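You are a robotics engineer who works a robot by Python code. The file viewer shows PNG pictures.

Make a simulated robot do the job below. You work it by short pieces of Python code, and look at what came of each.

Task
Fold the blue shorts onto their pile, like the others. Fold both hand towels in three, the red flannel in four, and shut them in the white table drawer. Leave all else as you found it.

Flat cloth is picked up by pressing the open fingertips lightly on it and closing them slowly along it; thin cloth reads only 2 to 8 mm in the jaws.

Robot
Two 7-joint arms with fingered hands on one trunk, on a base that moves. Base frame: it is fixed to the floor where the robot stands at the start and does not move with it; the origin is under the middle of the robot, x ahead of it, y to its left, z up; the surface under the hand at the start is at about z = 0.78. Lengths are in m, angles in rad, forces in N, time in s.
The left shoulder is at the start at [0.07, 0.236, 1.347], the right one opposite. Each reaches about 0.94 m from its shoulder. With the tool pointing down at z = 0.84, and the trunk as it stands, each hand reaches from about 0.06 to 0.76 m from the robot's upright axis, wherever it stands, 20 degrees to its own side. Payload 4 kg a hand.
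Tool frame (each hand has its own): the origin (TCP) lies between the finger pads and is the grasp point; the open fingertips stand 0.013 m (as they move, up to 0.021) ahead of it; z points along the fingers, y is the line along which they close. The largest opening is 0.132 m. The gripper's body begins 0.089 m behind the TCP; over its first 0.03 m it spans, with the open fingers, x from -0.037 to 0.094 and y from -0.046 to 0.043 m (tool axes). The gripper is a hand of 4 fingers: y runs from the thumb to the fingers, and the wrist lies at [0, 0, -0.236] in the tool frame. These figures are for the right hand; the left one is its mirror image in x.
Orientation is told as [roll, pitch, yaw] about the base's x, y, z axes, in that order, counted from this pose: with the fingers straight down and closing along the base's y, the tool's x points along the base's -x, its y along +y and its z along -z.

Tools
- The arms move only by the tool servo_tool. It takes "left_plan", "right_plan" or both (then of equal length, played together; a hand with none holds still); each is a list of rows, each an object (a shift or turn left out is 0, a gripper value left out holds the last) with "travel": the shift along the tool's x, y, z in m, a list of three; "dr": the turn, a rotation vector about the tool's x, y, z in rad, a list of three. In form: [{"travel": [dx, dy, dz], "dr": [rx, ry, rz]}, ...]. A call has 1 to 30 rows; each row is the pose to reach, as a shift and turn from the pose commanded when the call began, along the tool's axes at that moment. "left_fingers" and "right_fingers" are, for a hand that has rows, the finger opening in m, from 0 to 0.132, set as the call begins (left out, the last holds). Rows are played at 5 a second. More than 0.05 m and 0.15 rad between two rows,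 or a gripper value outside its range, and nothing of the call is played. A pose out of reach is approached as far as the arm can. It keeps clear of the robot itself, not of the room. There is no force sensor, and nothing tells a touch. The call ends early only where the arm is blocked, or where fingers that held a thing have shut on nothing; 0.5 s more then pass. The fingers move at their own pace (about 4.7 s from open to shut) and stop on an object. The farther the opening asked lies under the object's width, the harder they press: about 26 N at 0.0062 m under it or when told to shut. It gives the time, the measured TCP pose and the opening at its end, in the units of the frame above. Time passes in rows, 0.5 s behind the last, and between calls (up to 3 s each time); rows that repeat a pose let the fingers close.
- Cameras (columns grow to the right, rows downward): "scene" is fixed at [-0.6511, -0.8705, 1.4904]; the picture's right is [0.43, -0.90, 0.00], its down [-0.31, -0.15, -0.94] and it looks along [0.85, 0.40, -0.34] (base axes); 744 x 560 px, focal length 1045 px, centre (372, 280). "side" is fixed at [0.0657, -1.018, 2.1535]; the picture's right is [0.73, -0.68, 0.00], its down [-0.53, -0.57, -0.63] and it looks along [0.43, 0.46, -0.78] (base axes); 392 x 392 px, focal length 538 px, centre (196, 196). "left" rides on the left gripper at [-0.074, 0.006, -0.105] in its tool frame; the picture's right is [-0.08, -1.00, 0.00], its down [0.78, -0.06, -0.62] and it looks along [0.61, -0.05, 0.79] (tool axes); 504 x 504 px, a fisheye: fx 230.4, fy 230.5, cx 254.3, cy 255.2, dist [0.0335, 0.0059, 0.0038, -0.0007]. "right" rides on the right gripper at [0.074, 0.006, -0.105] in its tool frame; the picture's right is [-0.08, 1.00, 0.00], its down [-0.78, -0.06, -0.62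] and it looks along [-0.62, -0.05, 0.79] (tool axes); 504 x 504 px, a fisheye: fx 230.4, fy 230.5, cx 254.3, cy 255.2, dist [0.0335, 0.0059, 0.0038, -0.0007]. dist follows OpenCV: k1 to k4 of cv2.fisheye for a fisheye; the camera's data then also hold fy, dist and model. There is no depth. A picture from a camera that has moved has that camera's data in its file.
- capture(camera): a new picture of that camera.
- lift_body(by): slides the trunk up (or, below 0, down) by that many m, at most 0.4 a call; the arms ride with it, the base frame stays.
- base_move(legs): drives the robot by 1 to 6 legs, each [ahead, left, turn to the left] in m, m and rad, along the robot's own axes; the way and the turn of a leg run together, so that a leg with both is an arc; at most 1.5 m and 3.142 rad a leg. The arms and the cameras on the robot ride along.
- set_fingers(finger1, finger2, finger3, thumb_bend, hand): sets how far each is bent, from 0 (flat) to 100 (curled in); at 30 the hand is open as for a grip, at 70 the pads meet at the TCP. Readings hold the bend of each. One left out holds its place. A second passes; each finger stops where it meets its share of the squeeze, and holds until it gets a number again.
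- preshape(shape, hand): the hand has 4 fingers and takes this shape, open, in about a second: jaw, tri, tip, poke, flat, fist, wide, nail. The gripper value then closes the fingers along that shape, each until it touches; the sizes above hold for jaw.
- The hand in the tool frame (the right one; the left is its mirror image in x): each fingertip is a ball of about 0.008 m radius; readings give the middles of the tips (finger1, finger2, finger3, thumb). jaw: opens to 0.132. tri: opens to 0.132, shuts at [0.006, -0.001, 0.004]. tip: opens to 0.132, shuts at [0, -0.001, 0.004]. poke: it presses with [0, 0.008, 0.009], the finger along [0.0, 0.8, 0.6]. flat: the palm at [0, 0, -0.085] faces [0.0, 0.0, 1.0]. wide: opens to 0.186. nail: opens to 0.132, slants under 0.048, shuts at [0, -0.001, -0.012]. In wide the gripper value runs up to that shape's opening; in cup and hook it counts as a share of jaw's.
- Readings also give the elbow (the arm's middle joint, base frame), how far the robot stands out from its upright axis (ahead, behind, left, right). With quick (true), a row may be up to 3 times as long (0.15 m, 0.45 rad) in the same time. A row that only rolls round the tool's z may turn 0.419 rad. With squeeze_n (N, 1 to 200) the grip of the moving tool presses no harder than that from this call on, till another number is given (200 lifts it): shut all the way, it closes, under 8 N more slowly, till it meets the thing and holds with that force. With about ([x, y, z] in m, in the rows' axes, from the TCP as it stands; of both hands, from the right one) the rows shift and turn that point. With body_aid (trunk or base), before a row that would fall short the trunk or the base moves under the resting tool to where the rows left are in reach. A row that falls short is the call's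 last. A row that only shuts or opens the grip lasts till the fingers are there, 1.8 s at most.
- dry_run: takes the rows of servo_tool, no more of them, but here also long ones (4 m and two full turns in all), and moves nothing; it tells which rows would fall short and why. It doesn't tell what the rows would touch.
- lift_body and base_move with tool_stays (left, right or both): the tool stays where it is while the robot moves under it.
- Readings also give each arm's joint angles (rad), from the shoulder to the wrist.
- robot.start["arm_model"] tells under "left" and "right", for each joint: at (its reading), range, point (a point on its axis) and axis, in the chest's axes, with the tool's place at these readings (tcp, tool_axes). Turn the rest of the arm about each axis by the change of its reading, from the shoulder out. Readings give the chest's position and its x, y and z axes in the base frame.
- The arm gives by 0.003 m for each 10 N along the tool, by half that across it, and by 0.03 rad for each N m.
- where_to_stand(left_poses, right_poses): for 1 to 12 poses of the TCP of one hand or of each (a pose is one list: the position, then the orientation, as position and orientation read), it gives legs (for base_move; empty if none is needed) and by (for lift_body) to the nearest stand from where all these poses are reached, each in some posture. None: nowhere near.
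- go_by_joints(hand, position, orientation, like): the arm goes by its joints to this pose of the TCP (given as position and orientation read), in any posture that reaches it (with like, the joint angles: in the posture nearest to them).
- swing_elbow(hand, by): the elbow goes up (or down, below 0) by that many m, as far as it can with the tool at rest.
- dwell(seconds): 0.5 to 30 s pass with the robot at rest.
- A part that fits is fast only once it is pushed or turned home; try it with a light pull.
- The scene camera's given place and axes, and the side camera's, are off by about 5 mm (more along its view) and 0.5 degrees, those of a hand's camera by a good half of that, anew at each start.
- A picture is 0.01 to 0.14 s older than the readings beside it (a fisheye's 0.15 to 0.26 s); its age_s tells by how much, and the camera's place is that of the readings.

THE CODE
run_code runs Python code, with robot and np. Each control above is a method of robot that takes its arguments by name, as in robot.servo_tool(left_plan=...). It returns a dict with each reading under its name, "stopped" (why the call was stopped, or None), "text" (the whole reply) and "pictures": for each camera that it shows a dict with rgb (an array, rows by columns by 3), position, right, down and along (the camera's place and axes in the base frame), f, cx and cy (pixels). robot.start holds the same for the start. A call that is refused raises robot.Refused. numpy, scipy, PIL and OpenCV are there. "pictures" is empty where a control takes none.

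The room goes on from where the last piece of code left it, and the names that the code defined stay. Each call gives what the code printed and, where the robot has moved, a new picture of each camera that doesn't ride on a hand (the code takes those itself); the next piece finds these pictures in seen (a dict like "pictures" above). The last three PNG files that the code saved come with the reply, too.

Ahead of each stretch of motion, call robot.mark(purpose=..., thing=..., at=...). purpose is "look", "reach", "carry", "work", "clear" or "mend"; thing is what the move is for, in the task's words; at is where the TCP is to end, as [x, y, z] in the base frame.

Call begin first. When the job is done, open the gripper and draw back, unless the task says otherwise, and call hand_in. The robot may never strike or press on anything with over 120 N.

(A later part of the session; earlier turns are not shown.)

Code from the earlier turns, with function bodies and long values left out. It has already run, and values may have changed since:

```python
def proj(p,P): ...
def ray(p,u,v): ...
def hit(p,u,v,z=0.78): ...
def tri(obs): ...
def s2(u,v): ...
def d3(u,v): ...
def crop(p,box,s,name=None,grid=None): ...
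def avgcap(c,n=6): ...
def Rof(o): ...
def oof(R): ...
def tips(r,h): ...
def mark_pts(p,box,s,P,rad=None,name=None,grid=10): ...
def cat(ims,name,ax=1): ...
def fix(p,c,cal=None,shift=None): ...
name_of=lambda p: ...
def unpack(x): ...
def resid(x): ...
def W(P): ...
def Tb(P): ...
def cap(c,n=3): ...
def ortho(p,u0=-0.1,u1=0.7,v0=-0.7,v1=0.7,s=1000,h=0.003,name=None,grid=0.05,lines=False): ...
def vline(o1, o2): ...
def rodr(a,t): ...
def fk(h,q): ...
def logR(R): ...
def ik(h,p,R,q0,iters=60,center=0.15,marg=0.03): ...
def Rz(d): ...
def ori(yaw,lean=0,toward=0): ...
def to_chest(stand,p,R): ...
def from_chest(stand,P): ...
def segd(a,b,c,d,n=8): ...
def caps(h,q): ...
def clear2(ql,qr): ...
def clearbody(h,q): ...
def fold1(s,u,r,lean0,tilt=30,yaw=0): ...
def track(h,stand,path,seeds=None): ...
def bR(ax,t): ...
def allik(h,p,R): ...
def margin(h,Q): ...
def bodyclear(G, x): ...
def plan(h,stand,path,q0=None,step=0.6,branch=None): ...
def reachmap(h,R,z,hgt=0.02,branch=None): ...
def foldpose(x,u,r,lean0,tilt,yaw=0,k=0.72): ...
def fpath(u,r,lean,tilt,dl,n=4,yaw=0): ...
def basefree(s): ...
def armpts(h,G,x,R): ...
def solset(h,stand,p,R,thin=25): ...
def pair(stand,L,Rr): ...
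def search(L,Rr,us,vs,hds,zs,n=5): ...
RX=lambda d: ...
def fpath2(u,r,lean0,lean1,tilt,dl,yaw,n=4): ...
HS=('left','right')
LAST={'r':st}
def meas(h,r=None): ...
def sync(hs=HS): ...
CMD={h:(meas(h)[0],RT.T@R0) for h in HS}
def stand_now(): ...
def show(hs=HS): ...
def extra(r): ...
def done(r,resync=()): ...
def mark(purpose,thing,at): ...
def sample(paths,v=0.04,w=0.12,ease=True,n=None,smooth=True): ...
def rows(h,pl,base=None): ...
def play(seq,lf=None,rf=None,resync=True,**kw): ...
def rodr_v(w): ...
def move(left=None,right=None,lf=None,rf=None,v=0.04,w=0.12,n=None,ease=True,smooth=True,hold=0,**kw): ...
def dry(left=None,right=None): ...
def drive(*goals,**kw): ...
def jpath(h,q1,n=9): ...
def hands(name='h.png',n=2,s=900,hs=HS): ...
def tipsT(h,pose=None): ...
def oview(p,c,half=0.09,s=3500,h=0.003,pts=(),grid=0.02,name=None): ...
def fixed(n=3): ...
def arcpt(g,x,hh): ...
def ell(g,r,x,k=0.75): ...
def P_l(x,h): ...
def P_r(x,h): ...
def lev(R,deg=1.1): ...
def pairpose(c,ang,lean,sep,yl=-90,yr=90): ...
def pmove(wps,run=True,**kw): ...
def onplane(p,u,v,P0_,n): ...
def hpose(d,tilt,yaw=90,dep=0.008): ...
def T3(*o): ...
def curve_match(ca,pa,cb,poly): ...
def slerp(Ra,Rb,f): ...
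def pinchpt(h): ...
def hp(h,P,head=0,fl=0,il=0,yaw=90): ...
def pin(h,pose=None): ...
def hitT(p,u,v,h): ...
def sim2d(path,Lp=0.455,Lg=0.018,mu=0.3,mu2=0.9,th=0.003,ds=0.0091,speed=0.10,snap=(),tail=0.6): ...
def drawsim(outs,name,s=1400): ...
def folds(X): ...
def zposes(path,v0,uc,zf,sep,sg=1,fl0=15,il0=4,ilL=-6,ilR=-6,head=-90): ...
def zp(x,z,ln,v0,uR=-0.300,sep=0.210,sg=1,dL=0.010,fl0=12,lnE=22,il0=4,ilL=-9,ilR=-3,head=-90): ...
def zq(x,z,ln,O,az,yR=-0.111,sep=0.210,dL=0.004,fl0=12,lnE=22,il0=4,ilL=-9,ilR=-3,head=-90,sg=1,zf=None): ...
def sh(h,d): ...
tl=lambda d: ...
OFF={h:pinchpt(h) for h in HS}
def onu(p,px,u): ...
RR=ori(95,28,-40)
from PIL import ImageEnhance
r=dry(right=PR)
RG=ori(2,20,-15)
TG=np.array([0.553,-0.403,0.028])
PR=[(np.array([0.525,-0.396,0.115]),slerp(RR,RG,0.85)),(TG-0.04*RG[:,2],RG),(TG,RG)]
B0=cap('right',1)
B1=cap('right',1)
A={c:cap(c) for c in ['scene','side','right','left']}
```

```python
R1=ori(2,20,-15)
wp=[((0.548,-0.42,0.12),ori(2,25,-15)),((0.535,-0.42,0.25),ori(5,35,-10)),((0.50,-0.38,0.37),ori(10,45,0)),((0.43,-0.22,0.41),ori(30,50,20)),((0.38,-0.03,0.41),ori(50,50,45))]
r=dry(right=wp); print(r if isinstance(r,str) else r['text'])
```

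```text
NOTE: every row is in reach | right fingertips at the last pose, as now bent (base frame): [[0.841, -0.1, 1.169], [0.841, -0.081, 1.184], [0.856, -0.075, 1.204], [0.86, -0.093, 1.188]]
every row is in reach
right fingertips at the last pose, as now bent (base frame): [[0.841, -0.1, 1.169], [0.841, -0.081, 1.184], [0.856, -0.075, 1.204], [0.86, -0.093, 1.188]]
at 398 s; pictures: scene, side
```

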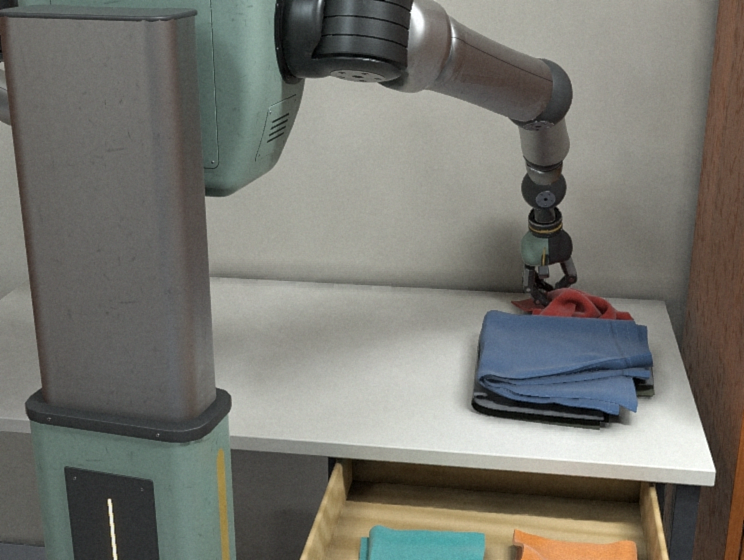

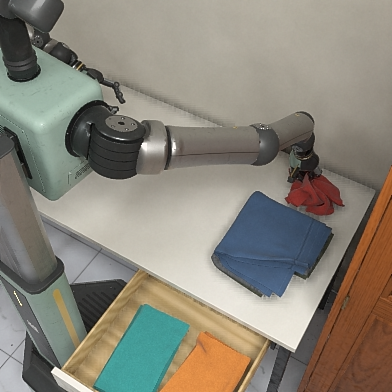

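```python
mark('carry','red flannel',(0.515,-0.39,0.36))
move(right=[((0.548,-0.42,0.12),ori(2,23,-15)),((0.535,-0.42,0.25),ori(4,30,-10)),((0.515,-0.39,0.36),ori(8,38,0))],v=0.025)
show(['right'])
A={c:cap(c) for c in ['scene','side','right','left']}
cat([crop(A['scene'],(400,0,700,400),2),crop(A['side'],(200,50,392,300),3)],'a.png')
cat([crop(A['right'],(0,0,504,504),1),crop(A['left'],(200,100,400,300),3)],'b.png')
```

```text
NOTE: right joints allow a turn about the tool's z of: [2.793, -3.316]
right p [ 0.5137 -0.3906  0.3597] err [-0.0004 -0.0002 -0.0001] aerr 0.003 w 0.0 q [ 1.66  1.19 -1.56  1.73 -1.03 -0.21  0.22] elb [ 0.05 -0.49  0.59]
stand [-0.103  0.08  -7.619  1.351] t 401.2
at 404 s; pictures: scene, side, a.png, b.png
```

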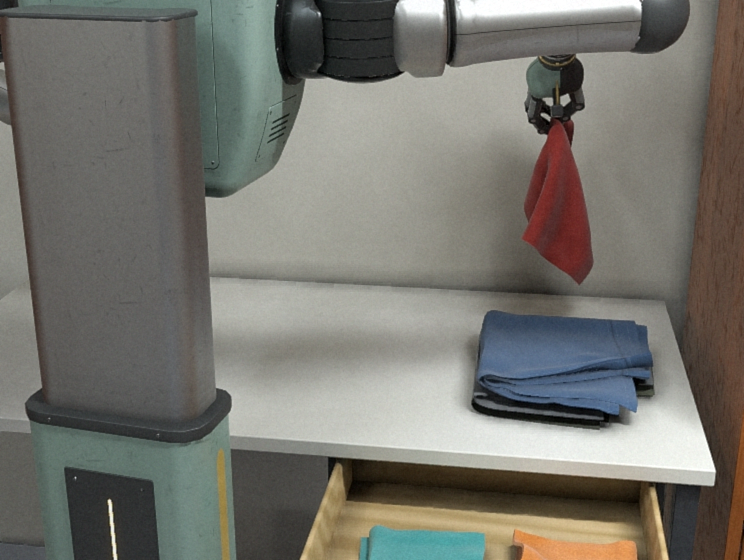

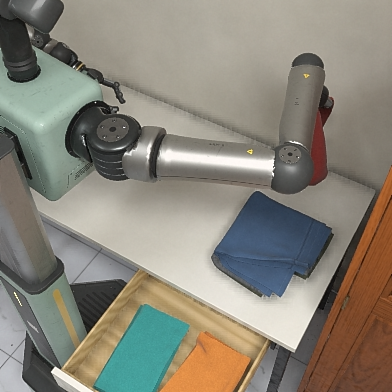

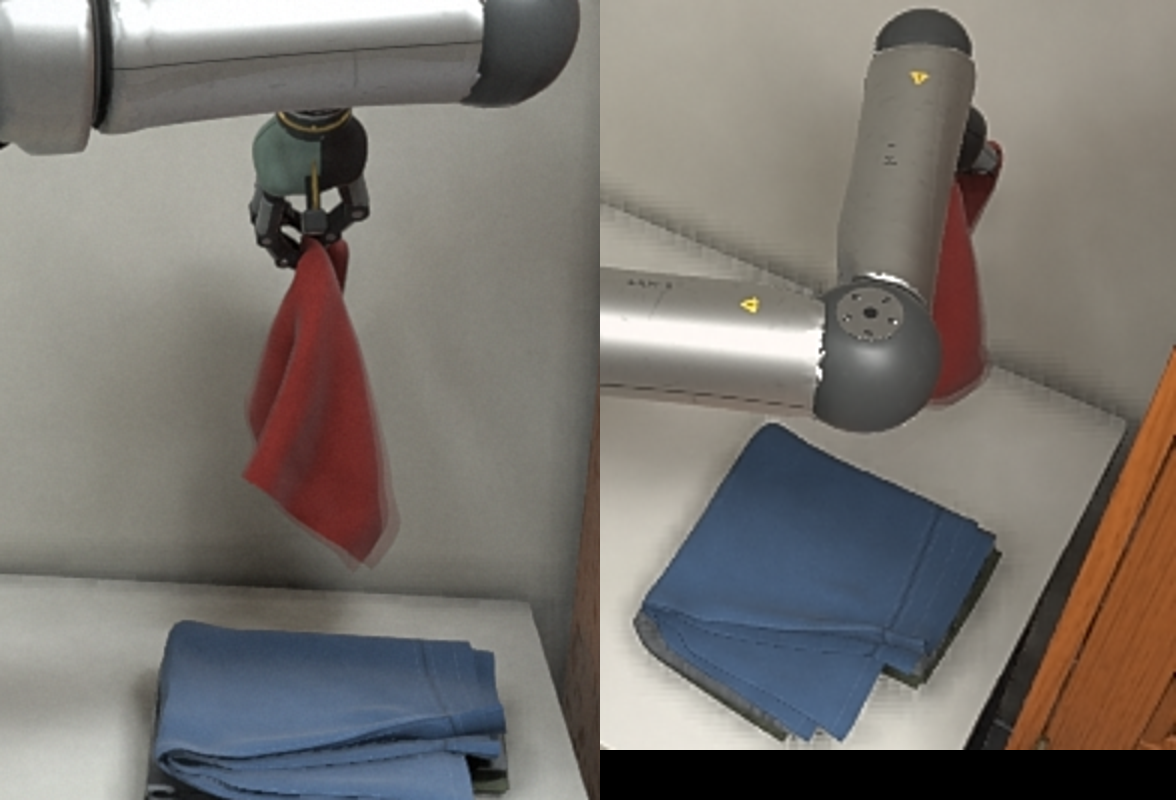

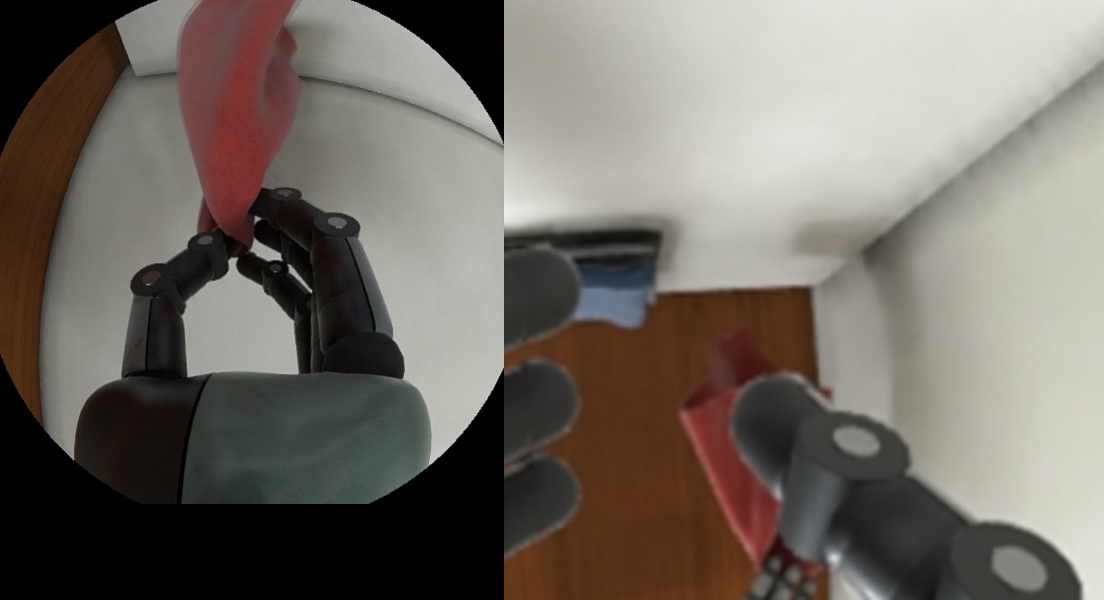

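```python
A={c:cap(c) for c in ['scene','side','right','left']}
cat([crop(A['scene'],(490,90,620,300),4,grid=10),crop(A['side'],(280,70,350,200),6,grid=10),crop(A['left'],(245,195,325,305),7,grid=10)],'a.png')
```

```text
at 407 s; pictures: a.png
```

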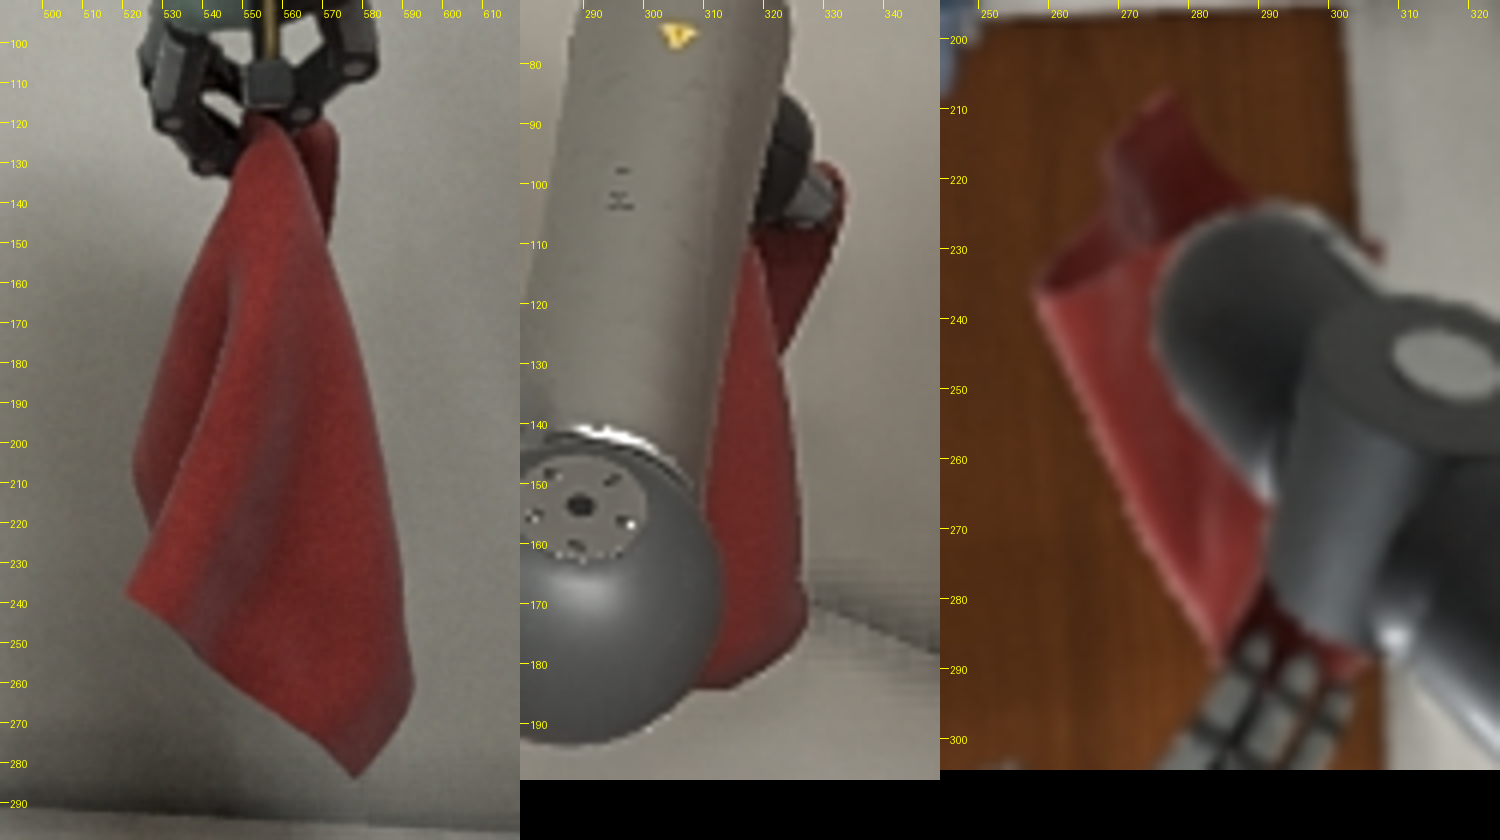

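```python
print('low',T3(('scene',578,284),('left',277,207)))
print('c2',T3(('scene',521,238),('left',258,236)))
print('c2b',T3(('scene',521,238),('left',307,231)))
print('bulge',T3(('scene',592,261),('left',268,217)))
print('bulge2',T3(('scene',522,205),('left',258,236)))
print(Tb(A['scene']['position']),Tb(A['side']['position']),Tb(A['left']['position']))
crop(A['right'],(130,0,360,280),4,'a.png',grid=20)
```

```text
low (array([ 0.473, -0.453,  0.084]), array([0.0001, 0.0001]))
c2 (array([ 0.396, -0.35 ,  0.184]), array([0.0026, 0.0026]))
c2b (array([ 0.539, -0.349,  0.16 ]), array([0.0168, 0.0168]))
bulge (array([ 0.445, -0.471,  0.125]), array([0.0112, 0.0112]))
bulge2 (array([ 0.403, -0.349,  0.211]), array([0.03, 0.03]))
[-1.2789 -0.3543  0.7093] [-0.6346 -0.6959  1.3739] [0.3594 0.3283 0.2016]
at 407 s; pictures: a.png
```

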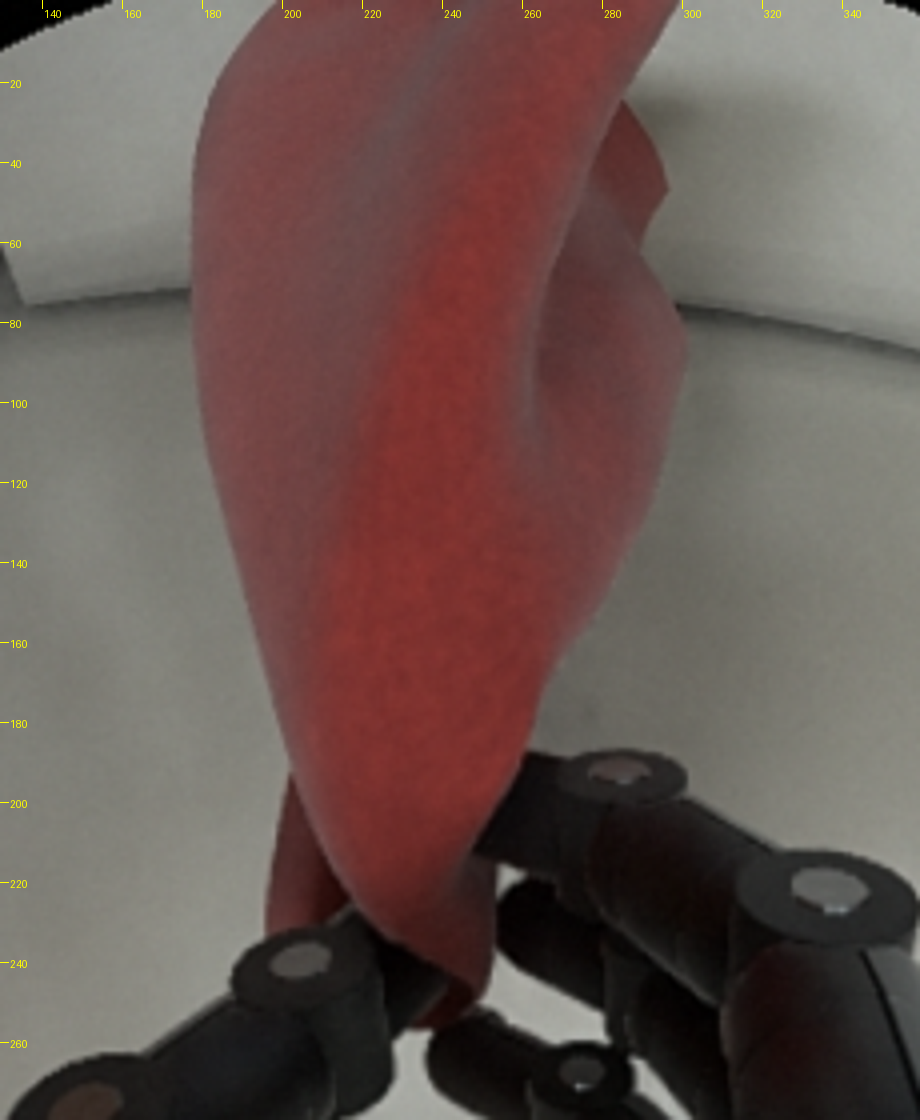

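```python
P0=pin('right',meas('right')); print(P0)
X,res=T3(('right',297,47),('left',307,231)); print('c3',X,res,X-P0,np.linalg.norm(X-P0), proj(A['scene'],W(X)), proj(A['side'],W(X)))
X,res=T3(('right',301,85),('scene',522,205)); print('b2',X,res,X-P0,np.linalg.norm(X-P0), proj(A['left'],W(X)))
print(curve_match('scene',[(521,238),(530,243),(540,252),(555,263),(568,273),(578,284)],'left',[(258,236),(263,229),(270,225),(268,217),(271,212),(277,207)]))
print(curve_match('scene',[(578,284),(585,273),(592,261)],'left',[(277,207),(280,213),(284,219),(290,224),(300,228)]))
for X in [(0.473,-0.453,0.084),(0.396,-0.35,0.184)]: print(proj(A['side'],W(np.array(X))),proj(A['right'],W(np.array(X))))
```

```text
[ 0.5158 -0.392   0.3572]
c3 [ 0.523 -0.347  0.166] [0.0224 0.0224] [ 0.0072  0.045  -0.1912] 0.19651464168070942 [519.8315 227.9137] [291.8553 144.8101]
b2 [ 0.516 -0.349  0.21 ] [0.0007 0.0007] [ 0.0002  0.043  -0.1472] 0.1533116720744267 [298.832  242.8464]
[[ 0.396 -0.35   0.184  0.003]
 [ 0.399 -0.366  0.178  0.   ]
 [ 0.425 -0.383  0.155  0.   ]
 [ 0.437 -0.41   0.133  0.   ]
 [ 0.44  -0.433  0.114  0.   ]
 [ 0.472 -0.453  0.084  0.   ]]
[[ 0.473 -0.453  0.084  0.   ]
 [ 0.483 -0.464  0.101  0.   ]
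 [ 0.495 -0.475  0.12   0.   ]]
[312.5298 185.778 ] [206.4459  -4.313 ]
[275.5596 167.4548] [328.9365 -59.0203]
at 407 s; pictures: none, as the robot has not moved
```

```python
dlt=-8
Rr=Rz(dlt)@CMD['right'][1]; PR=np.array([0.455,-0.04,0.45])
rel=Rz(dlt)@(np.array([0.473,-0.453,0.084])-P0); C=PR+rel; print(C)
e1=np.array([-0.675,0.41,0.61]); e2=np.array([0.46,-0.46,0.756]); nn=Rz(dlt)@np.cross(e1,e2); dd=Rz(dlt)@(e1+e2); dd/=np.linalg.norm(dd)
az=np.degrees(np.arctan2(nn[1],nn[0]))-90; print(az)
for ln in (70,80,90):
    RL=ori(az+180,ln,az); G=C+0.027*dd
    print(ln,pair(tuple(stand_now()),(G,RL),(PR,Rr)))
RL=ori(az+180,85,az)
wr=[((0.485,-0.25,0.43),slerp(CMD['right'][1],Rr,0.5)),(PR,Rr)]
wl=[((0.31,0.12,0.2),slerp(CMD['left'][1],RL,0.6)),(G-0.13*RL[:,2],RL)]
print(wl[1][0])
r=dry(left=wl+[(G,RL)],right=wr+[wr[-1]]); print(r if isinstance(r,str) else r['text'])
```

```text
[ 0.4041 -0.0945  0.1768]
-44.748463207202924
70 (0.39, 0.5, 0.39, 0.17, array([ 0.5,  0.5, -1.4,  1.9,  0.5, -0.7, -1. ]), array([ 2.4,  0.2, -2.1,  2. , -1.1, -0.1,  1.6]))
80 (0.39, 0.5, 0.39, 0.19, array([ 0.8,  0.4, -1.9,  1.8,  0.9, -0.6, -0.8]), array([ 2.4,  0.2, -2.1,  2. , -1.1, -0.1,  1.6]))
90 (0.39, 0.45, 0.39, 0.19, array([ 0.7,  0.4, -1.8,  1.7,  1. , -0.3, -0.9]), array([ 2.4,  0.2, -2.1,  2. , -1.1, -0.1,  1.6]))
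[ 0.3078 -0.0037  0.2148]
NOTE: every row is in reach | left fingertips at the last pose, as now bent (base frame): [[0.879, -0.167, 0.961], [0.881, -0.168, 0.984], [0.883, -0.169, 1.007], [0.901, -0.127, 0.984]] | right fingertips at the last pose, as now bent (base frame): [[0.908, -0.081, 1.212], [0.925, -0.068, 1.223], [0.943, -0.074, 1.241], [0.928, -0.089, 1.228]]
every row is in reach
left fingertips at the last pose, as now bent (base frame): [[0.879, -0.167, 0.961], [0.881, -0.168, 0.984], [0.883, -0.169, 1.007], [0.901, -0.127, 0.984]]
right fingertips at the last pose, as now bent (base frame): [[0.908, -0.081, 1.212], [0.925, -0.068, 1.223], [0.943, -0.074, 1.241], [0.928, -0.089, 1.228]]
at 407 s; pictures: scene, side
```

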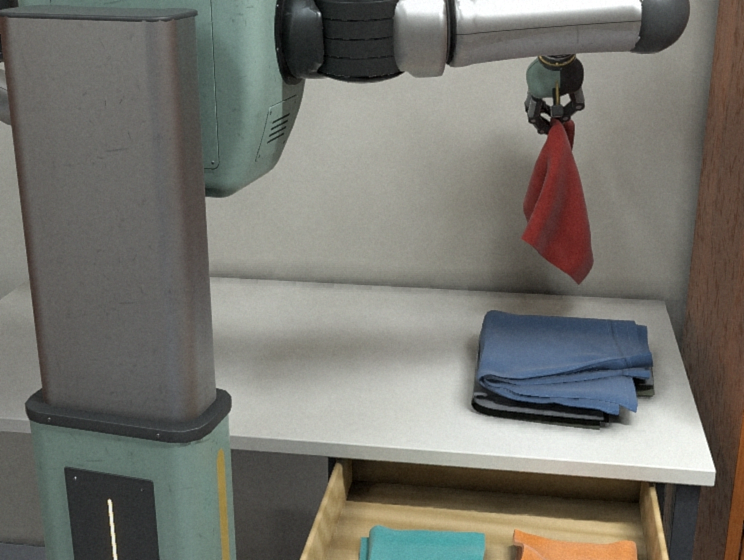

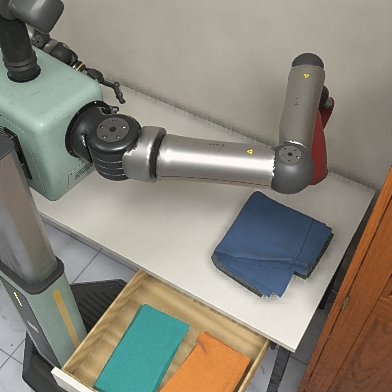

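```python
mark('carry','red flannel',PR)
wl=[((0.31,0.12,0.2),slerp(CMD['left'][1],RL,0.6)),(G-0.11*RL[:,2]+[0,0,-0.012],RL)]
move(left=wl,right=wr,v=0.025,hold=2)
show()
```

```text
NOTE: left joints allow a turn about the tool's z of: [1.92, -4.363] | right joints allow a turn about the tool's z of: [1.396, -4.712]
left p [ 0.3223 -0.0172  0.2021] err [0.0001 0.0001 0.0003] aerr 0.004 w 0.0288 q [ 0.6   0.61 -1.95  2.02  1.12 -0.31 -1.15] elb [0.18 0.46 0.32]
right p [ 0.4546 -0.0388  0.4505] err [-0.0001  0.0004  0.0001] aerr 0.003 w 0.0 q [ 2.29  0.3  -1.92  2.05 -1.25 -0.11  1.58] elb [ 0.19 -0.27  0.79]
stand [-0.103  0.08  -7.619  1.351] t 411.3
at 411 s; pictures: scene, side
```

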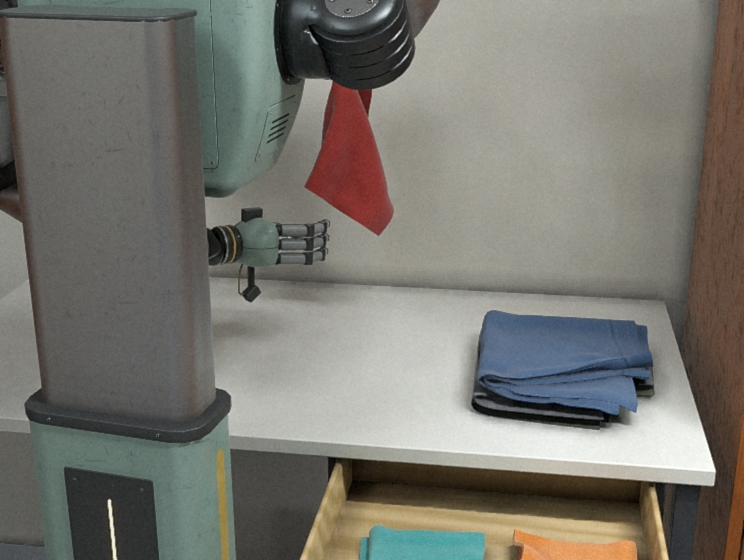

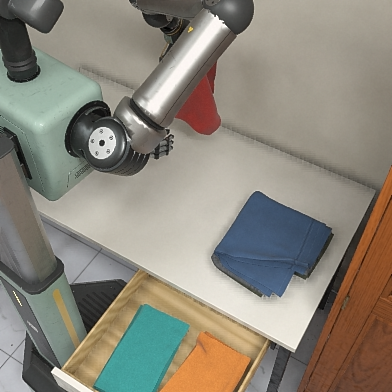

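```python
A={c:cap(c) for c in ['scene','side','left']}
cat([crop(A['scene'],(260,40,460,290),4,grid=20),crop(A['left'],(100,100,400,400),3,grid=20)],'a.png')
crop(A['side'],(130,60,280,210),6,'b.png',grid=10)
print(proj(A['scene'],W(C)),proj(A['left'],W(C)),proj(A['side'],W(C)))
```

```text
[369.5034 235.1099] [254.0461 158.9991] [202.5615 135.8105]
at 415 s; pictures: a.png, b.png
```

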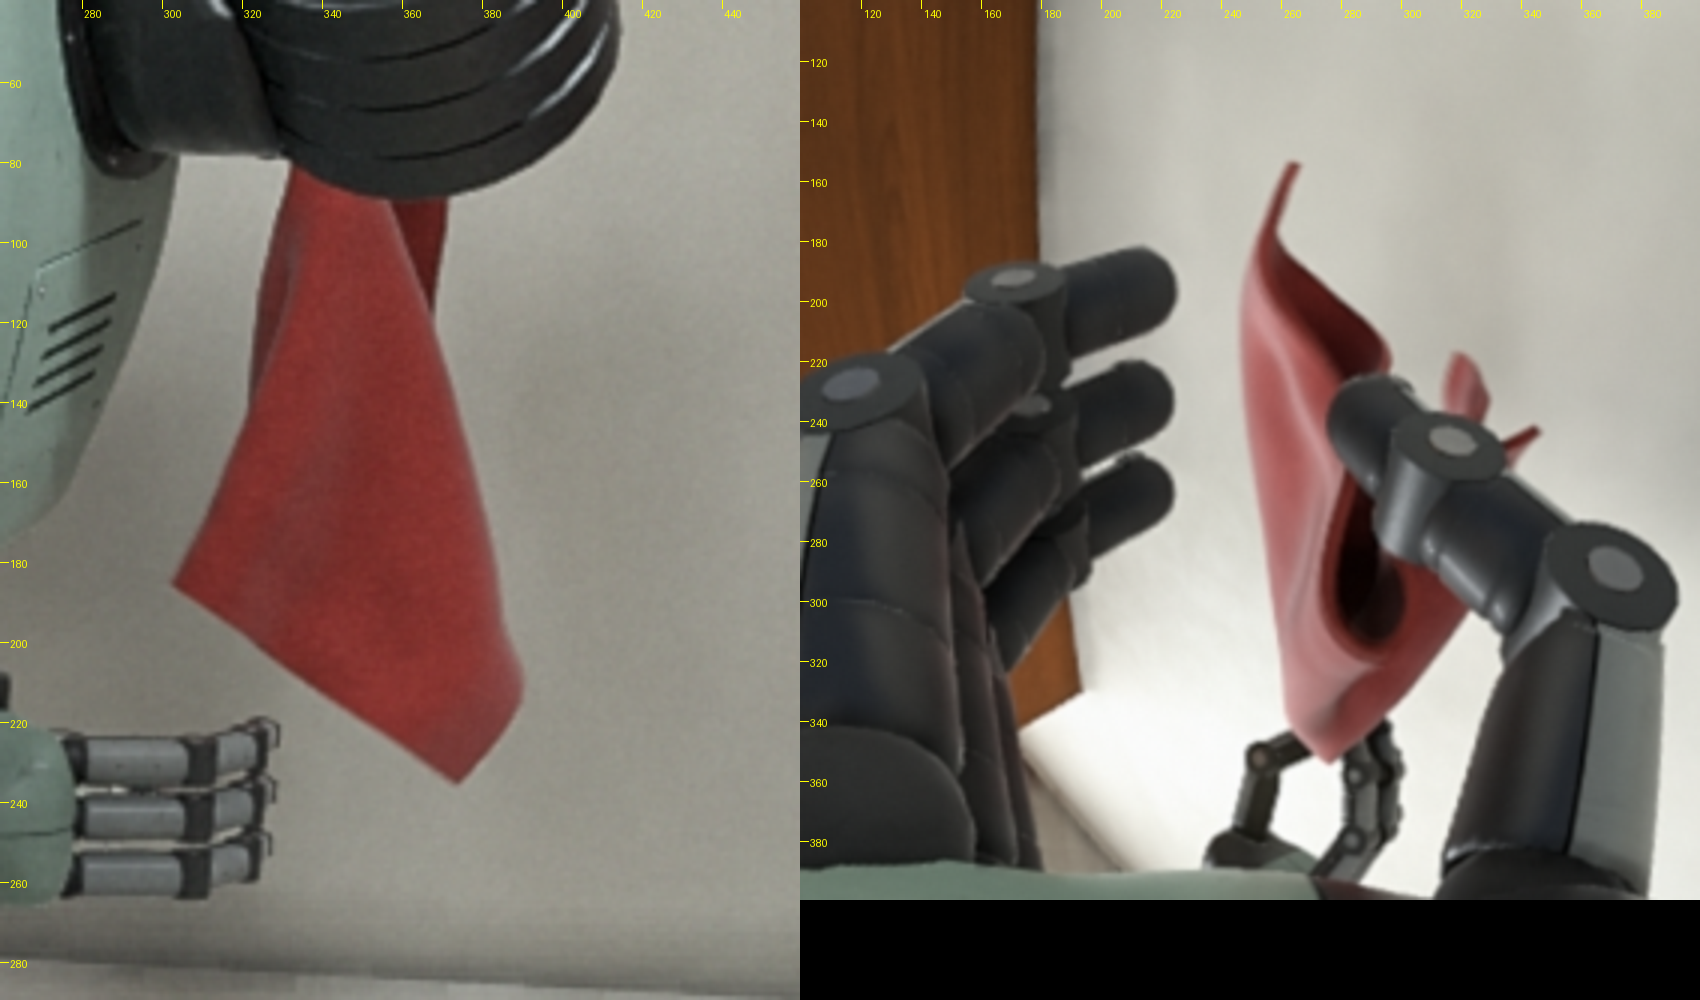

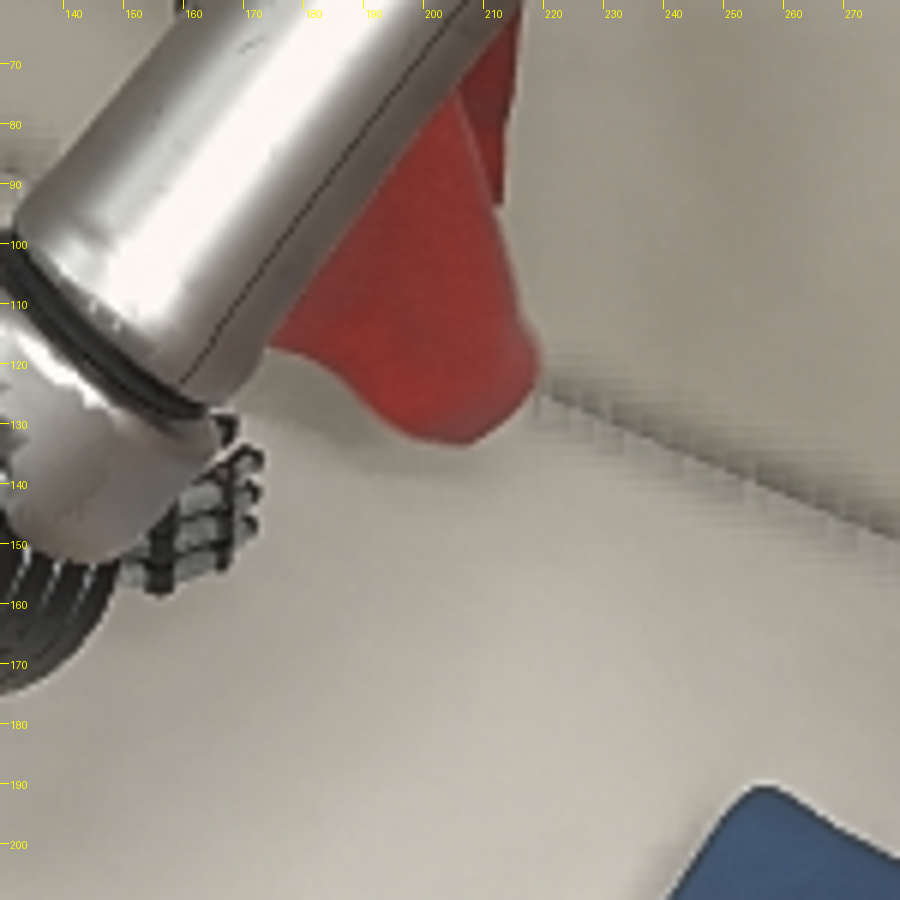

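```python
show()
A={c:cap(c) for c in ['scene','side','left']}
cat([crop(A['scene'],(320,170,410,250),9,grid=10),crop(A['left'],(230,140,320,240),8,grid=10)],'a.png')
print(T3(('scene',373.5,235.5),('left',264,153)))
print(curve_match('scene',[(373.5,235.5),(367,231),(360,226.5),(352,221),(345,216)],'left',[(264,153),(254,178),(259,193),(268,208),(280,226)]))
print(curve_match('scene',[(373.5,235.5),(378,230),(383,224),(388,217),(390,211)],'left',[(264,153),(258,176),(272,192),(290,207),(296,220)]))
```

```text
left p [ 0.3223 -0.0172  0.2021] err [0.0001 0.0001 0.0003] aerr 0.004 w 0.0288 q [ 0.6   0.61 -1.95  2.02  1.12 -0.31 -1.15] elb [0.18 0.46 0.32]
right p [ 0.4546 -0.0388  0.4505] err [-0.0001  0.0004  0.0001] aerr 0.003 w 0.0 q [ 2.29  0.3  -1.92  2.05 -1.25 -0.11  1.58] elb [ 0.19 -0.27  0.79]
stand [-0.103  0.08  -7.619  1.351] t 411.3
(array([ 0.422, -0.098,  0.172]), array([0.0007, 0.0007]))
[[ 0.422 -0.098  0.172  0.001]
 [ 0.406 -0.09   0.183  0.   ]
 [ 0.393 -0.08   0.195  0.   ]
 [ 0.389 -0.067  0.205  0.   ]
 [ 0.388 -0.055  0.214  0.   ]]
[[ 0.422 -0.098  0.172  0.001]
 [ 0.429 -0.105  0.179  0.   ]
 [ 0.436 -0.113  0.188  0.   ]
 [ 0.443 -0.121  0.199  0.   ]
 [ 0.448 -0.124  0.208  0.   ]]
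at 416 s; pictures: a.png
```

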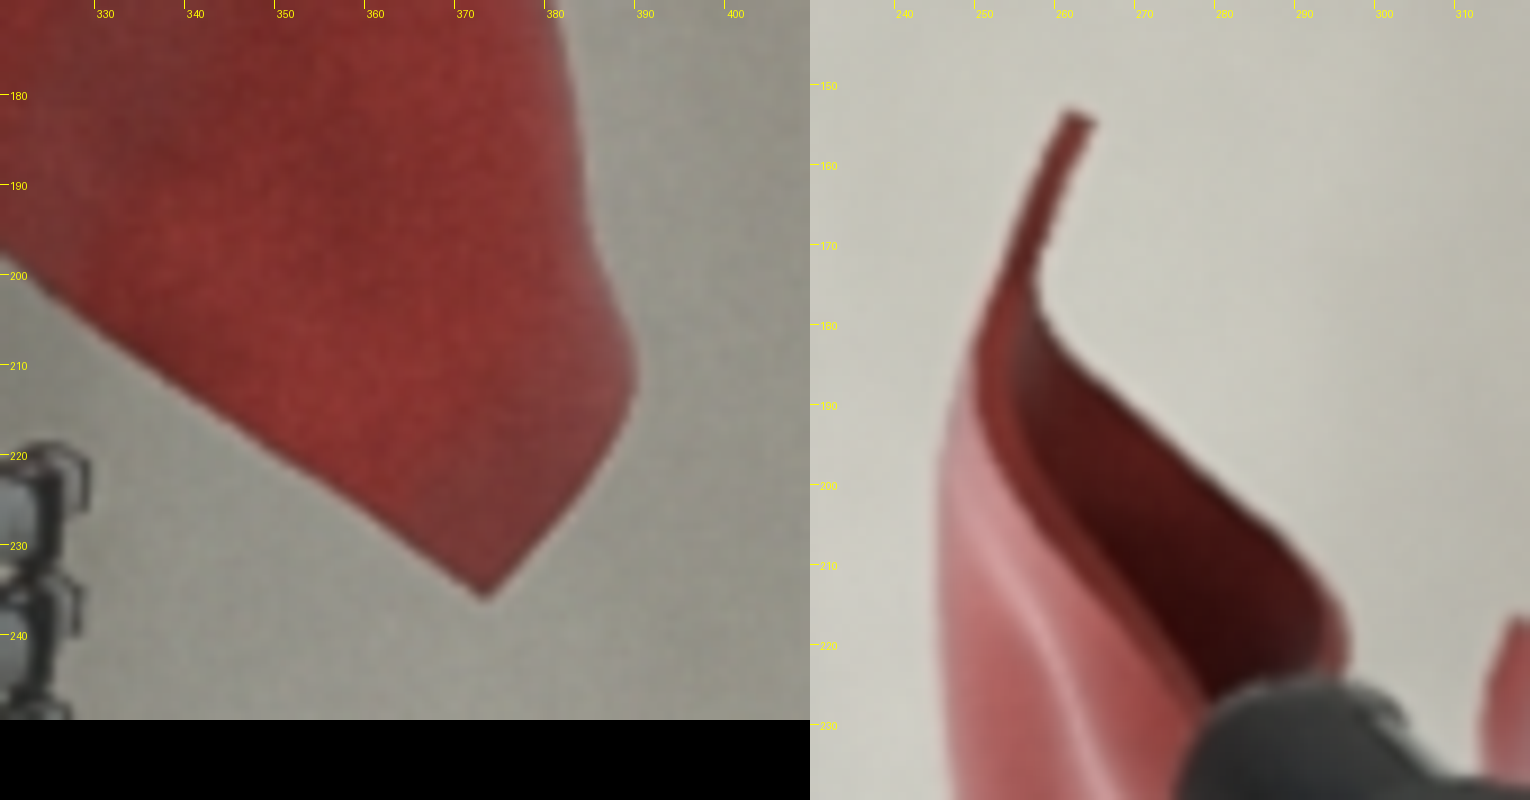

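```python
G=np.array([0.4175,-0.1005,0.1965]); RL=CMD['left'][1]
pg=G-RL@OFF['left']
mark('reach','red flannel',pg)
move(left=[(pg-0.05*RL[:,2]+[0,0,-0.006],RL),(pg,RL)],v=0.018,hold=2)
show(['left'])
A={c:cap(c) for c in ['scene','side','left']}
cat([crop(A['scene'],(320,170,420,260),9,grid=10),crop(A['left'],(170,140,340,320),5,grid=10)],'a.png')
print(proj(A['scene'],W(tipsT('left'))),proj(A['left'],W(tipsT('left'))))
```

```text
NOTE: left joints allow a turn about the tool's z of: [2.443, -4.712]
left p [ 0.4142 -0.1005  0.1972] err [ 0.0002 -0.0003  0.0001] aerr 0.002 w 0.0288 q [ 0.72  0.41 -1.81  1.73  0.89 -0.41 -0.9 ] elb [0.22 0.39 0.32]
stand [-0.103  0.08  -7.619  1.35 ] t 418.1
[[383.2356 237.8623]
 [383.9589 225.0297]
 [385.2859 212.0576]
 [366.9784 218.7868]] [[206.5136 194.8315]
 [207.5792 231.4394]
 [209.135  260.857 ]
 [288.3072 238.842 ]]
at 418 s; pictures: scene, side, a.png
```

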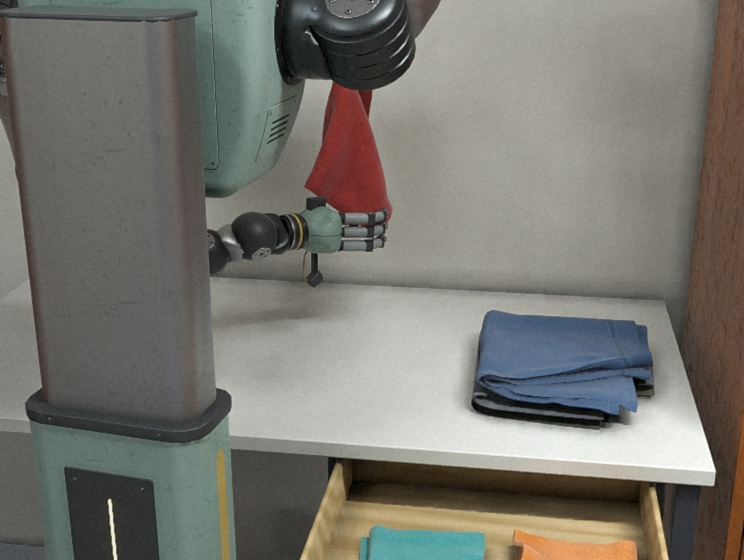

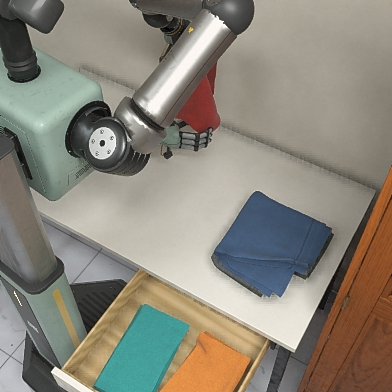

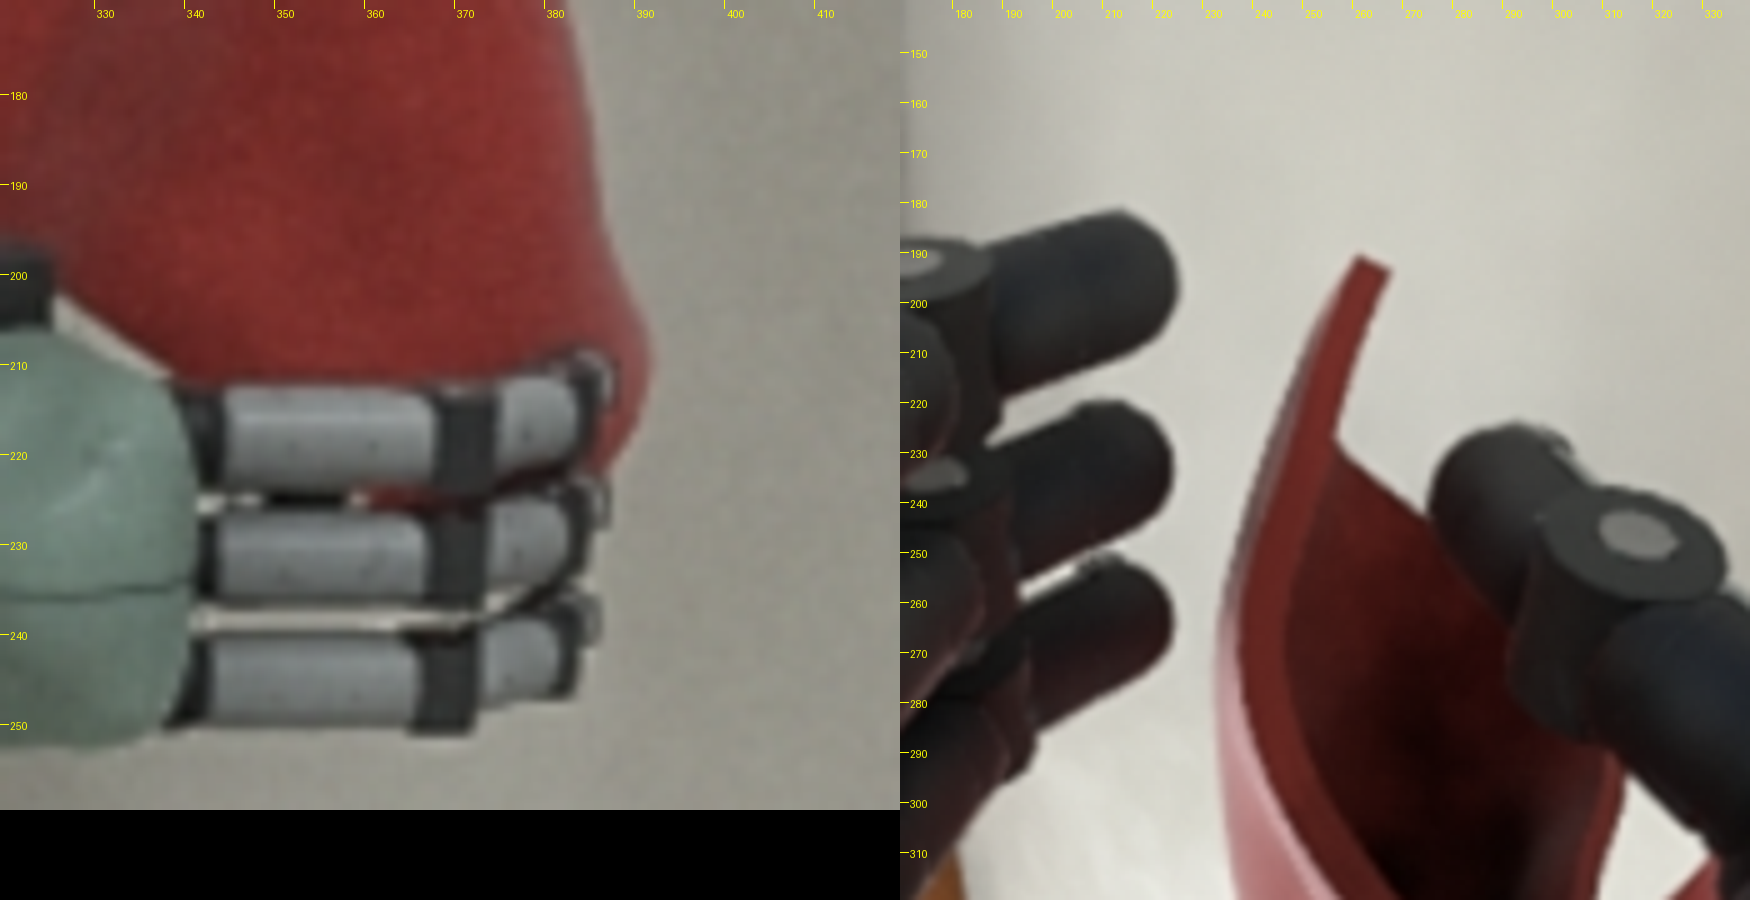

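```python
done(robot.set_fingers(finger1=60,finger2=74,finger3=60,thumb_bend=71,hand='left'))
t=np.array(LAST['r']['left_fingertips']); print(LAST['r']['left_bend'],t,np.linalg.norm(t[1]-t[3]))
OFF={h:pinchpt(h) for h in HS}
A={c:cap(c) for c in ['scene','left']}
cat([crop(A['scene'],(320,170,420,260),9,grid=10),crop(A['left'],(170,140,340,320),5,grid=10)],'a.png')
```

```text
[60.0, 70.0, 60.0, 70.0] [[-0.0231  0.0241  0.0047]
 [-0.0002  0.0084  0.0031]
 [ 0.0232  0.0237  0.0056]
 [ 0.0001 -0.0111  0.0042]] 0.019533304891901936
at 420 s; pictures: scene, side, a.png
```

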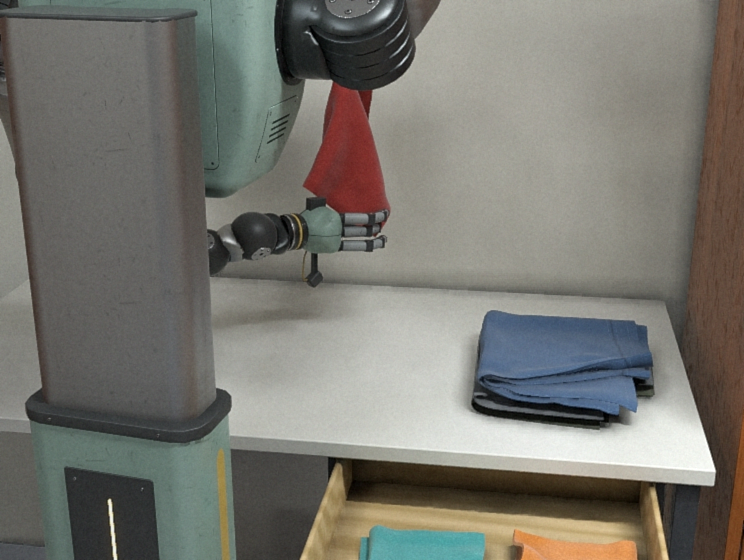

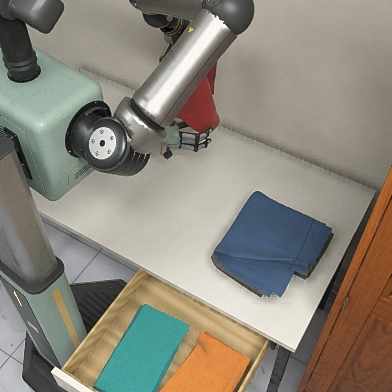

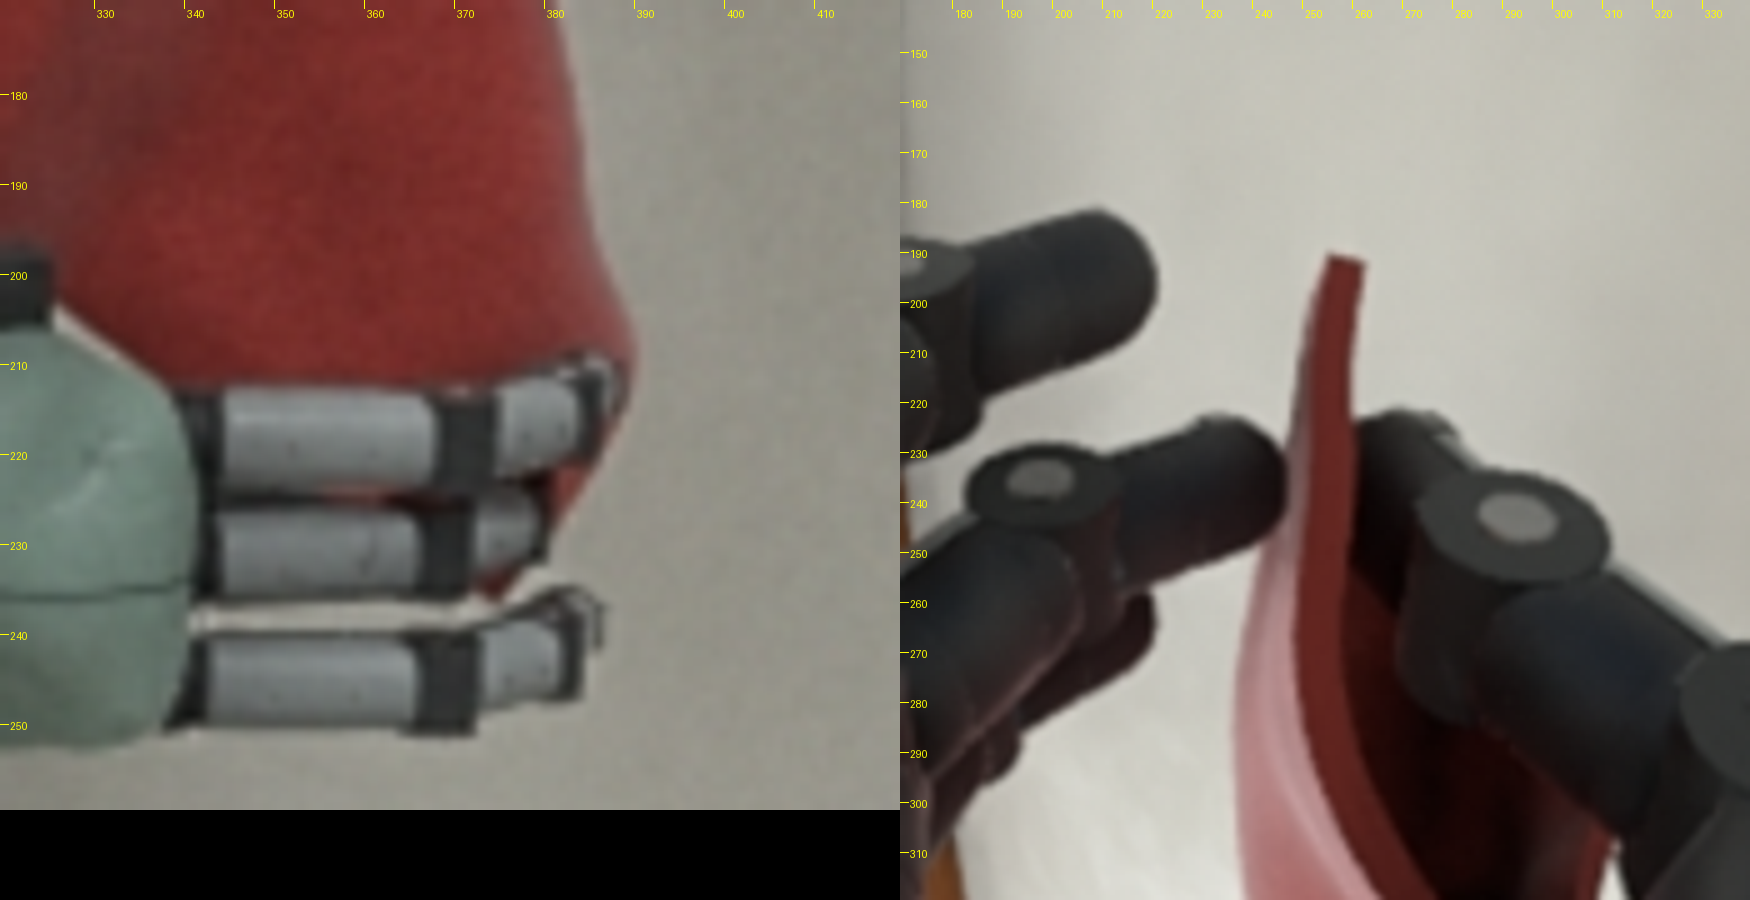

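```python
def atp(h,P,R): return (np.array(P,float)-R@OFF[h],R)
Rr0=CMD['right'][1]
wl=[hp('left',(0.38,-0.015,0.235),38,0,83),hp('left',(0.37,0.05,0.33),25,0,70),hp('left',(0.39,0.06,0.42),15,0,52),hp('left',(0.41,0.04,0.48),10,0,42)]
wr=[atp('right',(0.47,-0.10,0.43),ori(3,38,0)),atp('right',(0.47,-0.15,0.385),ori(15,38,15)),atp('right',(0.46,-0.155,0.34),ori(30,40,30)),atp('right',(0.45,-0.12,0.31),ori(40,45,40))]
for a,b in zip(wl,wr): print(np.linalg.norm(pin('left',a)-pin('right',b)))
print(np.degrees(np.linalg.norm(logR(hp('left',G,45,0,85)[1]@CMD['left'][1].T))))
r=dry(left=wl,right=wr); print(r if isinstance(r,str) else r['text'])
```

```text
0.23097618924902194
0.2302715787933891
0.2398436991042291
0.2368543856465402
0.3574937420203641
NOTE: every row is in reach | left fingertips at the last pose, as now bent (base frame): [[0.827, -0.011, 1.244], [0.849, -0.019, 1.26], [0.843, -0.042, 1.274], [0.866, -0.01, 1.26]] | right fingertips at the last pose, as now bent (base frame): [[0.93, -0.17, 1.074], [0.933, -0.15, 1.088], [0.952, -0.145, 1.107], [0.95, -0.164, 1.091]]
every row is in reach
left fingertips at the last pose, as now bent (base frame): [[0.827, -0.011, 1.244], [0.849, -0.019, 1.26], [0.843, -0.042, 1.274], [0.866, -0.01, 1.26]]
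right fingertips at the last pose, as now bent (base frame): [[0.93, -0.17, 1.074], [0.933, -0.15, 1.088], [0.952, -0.145, 1.107], [0.95, -0.164, 1.091]]
at 420 s; pictures: scene, side
```

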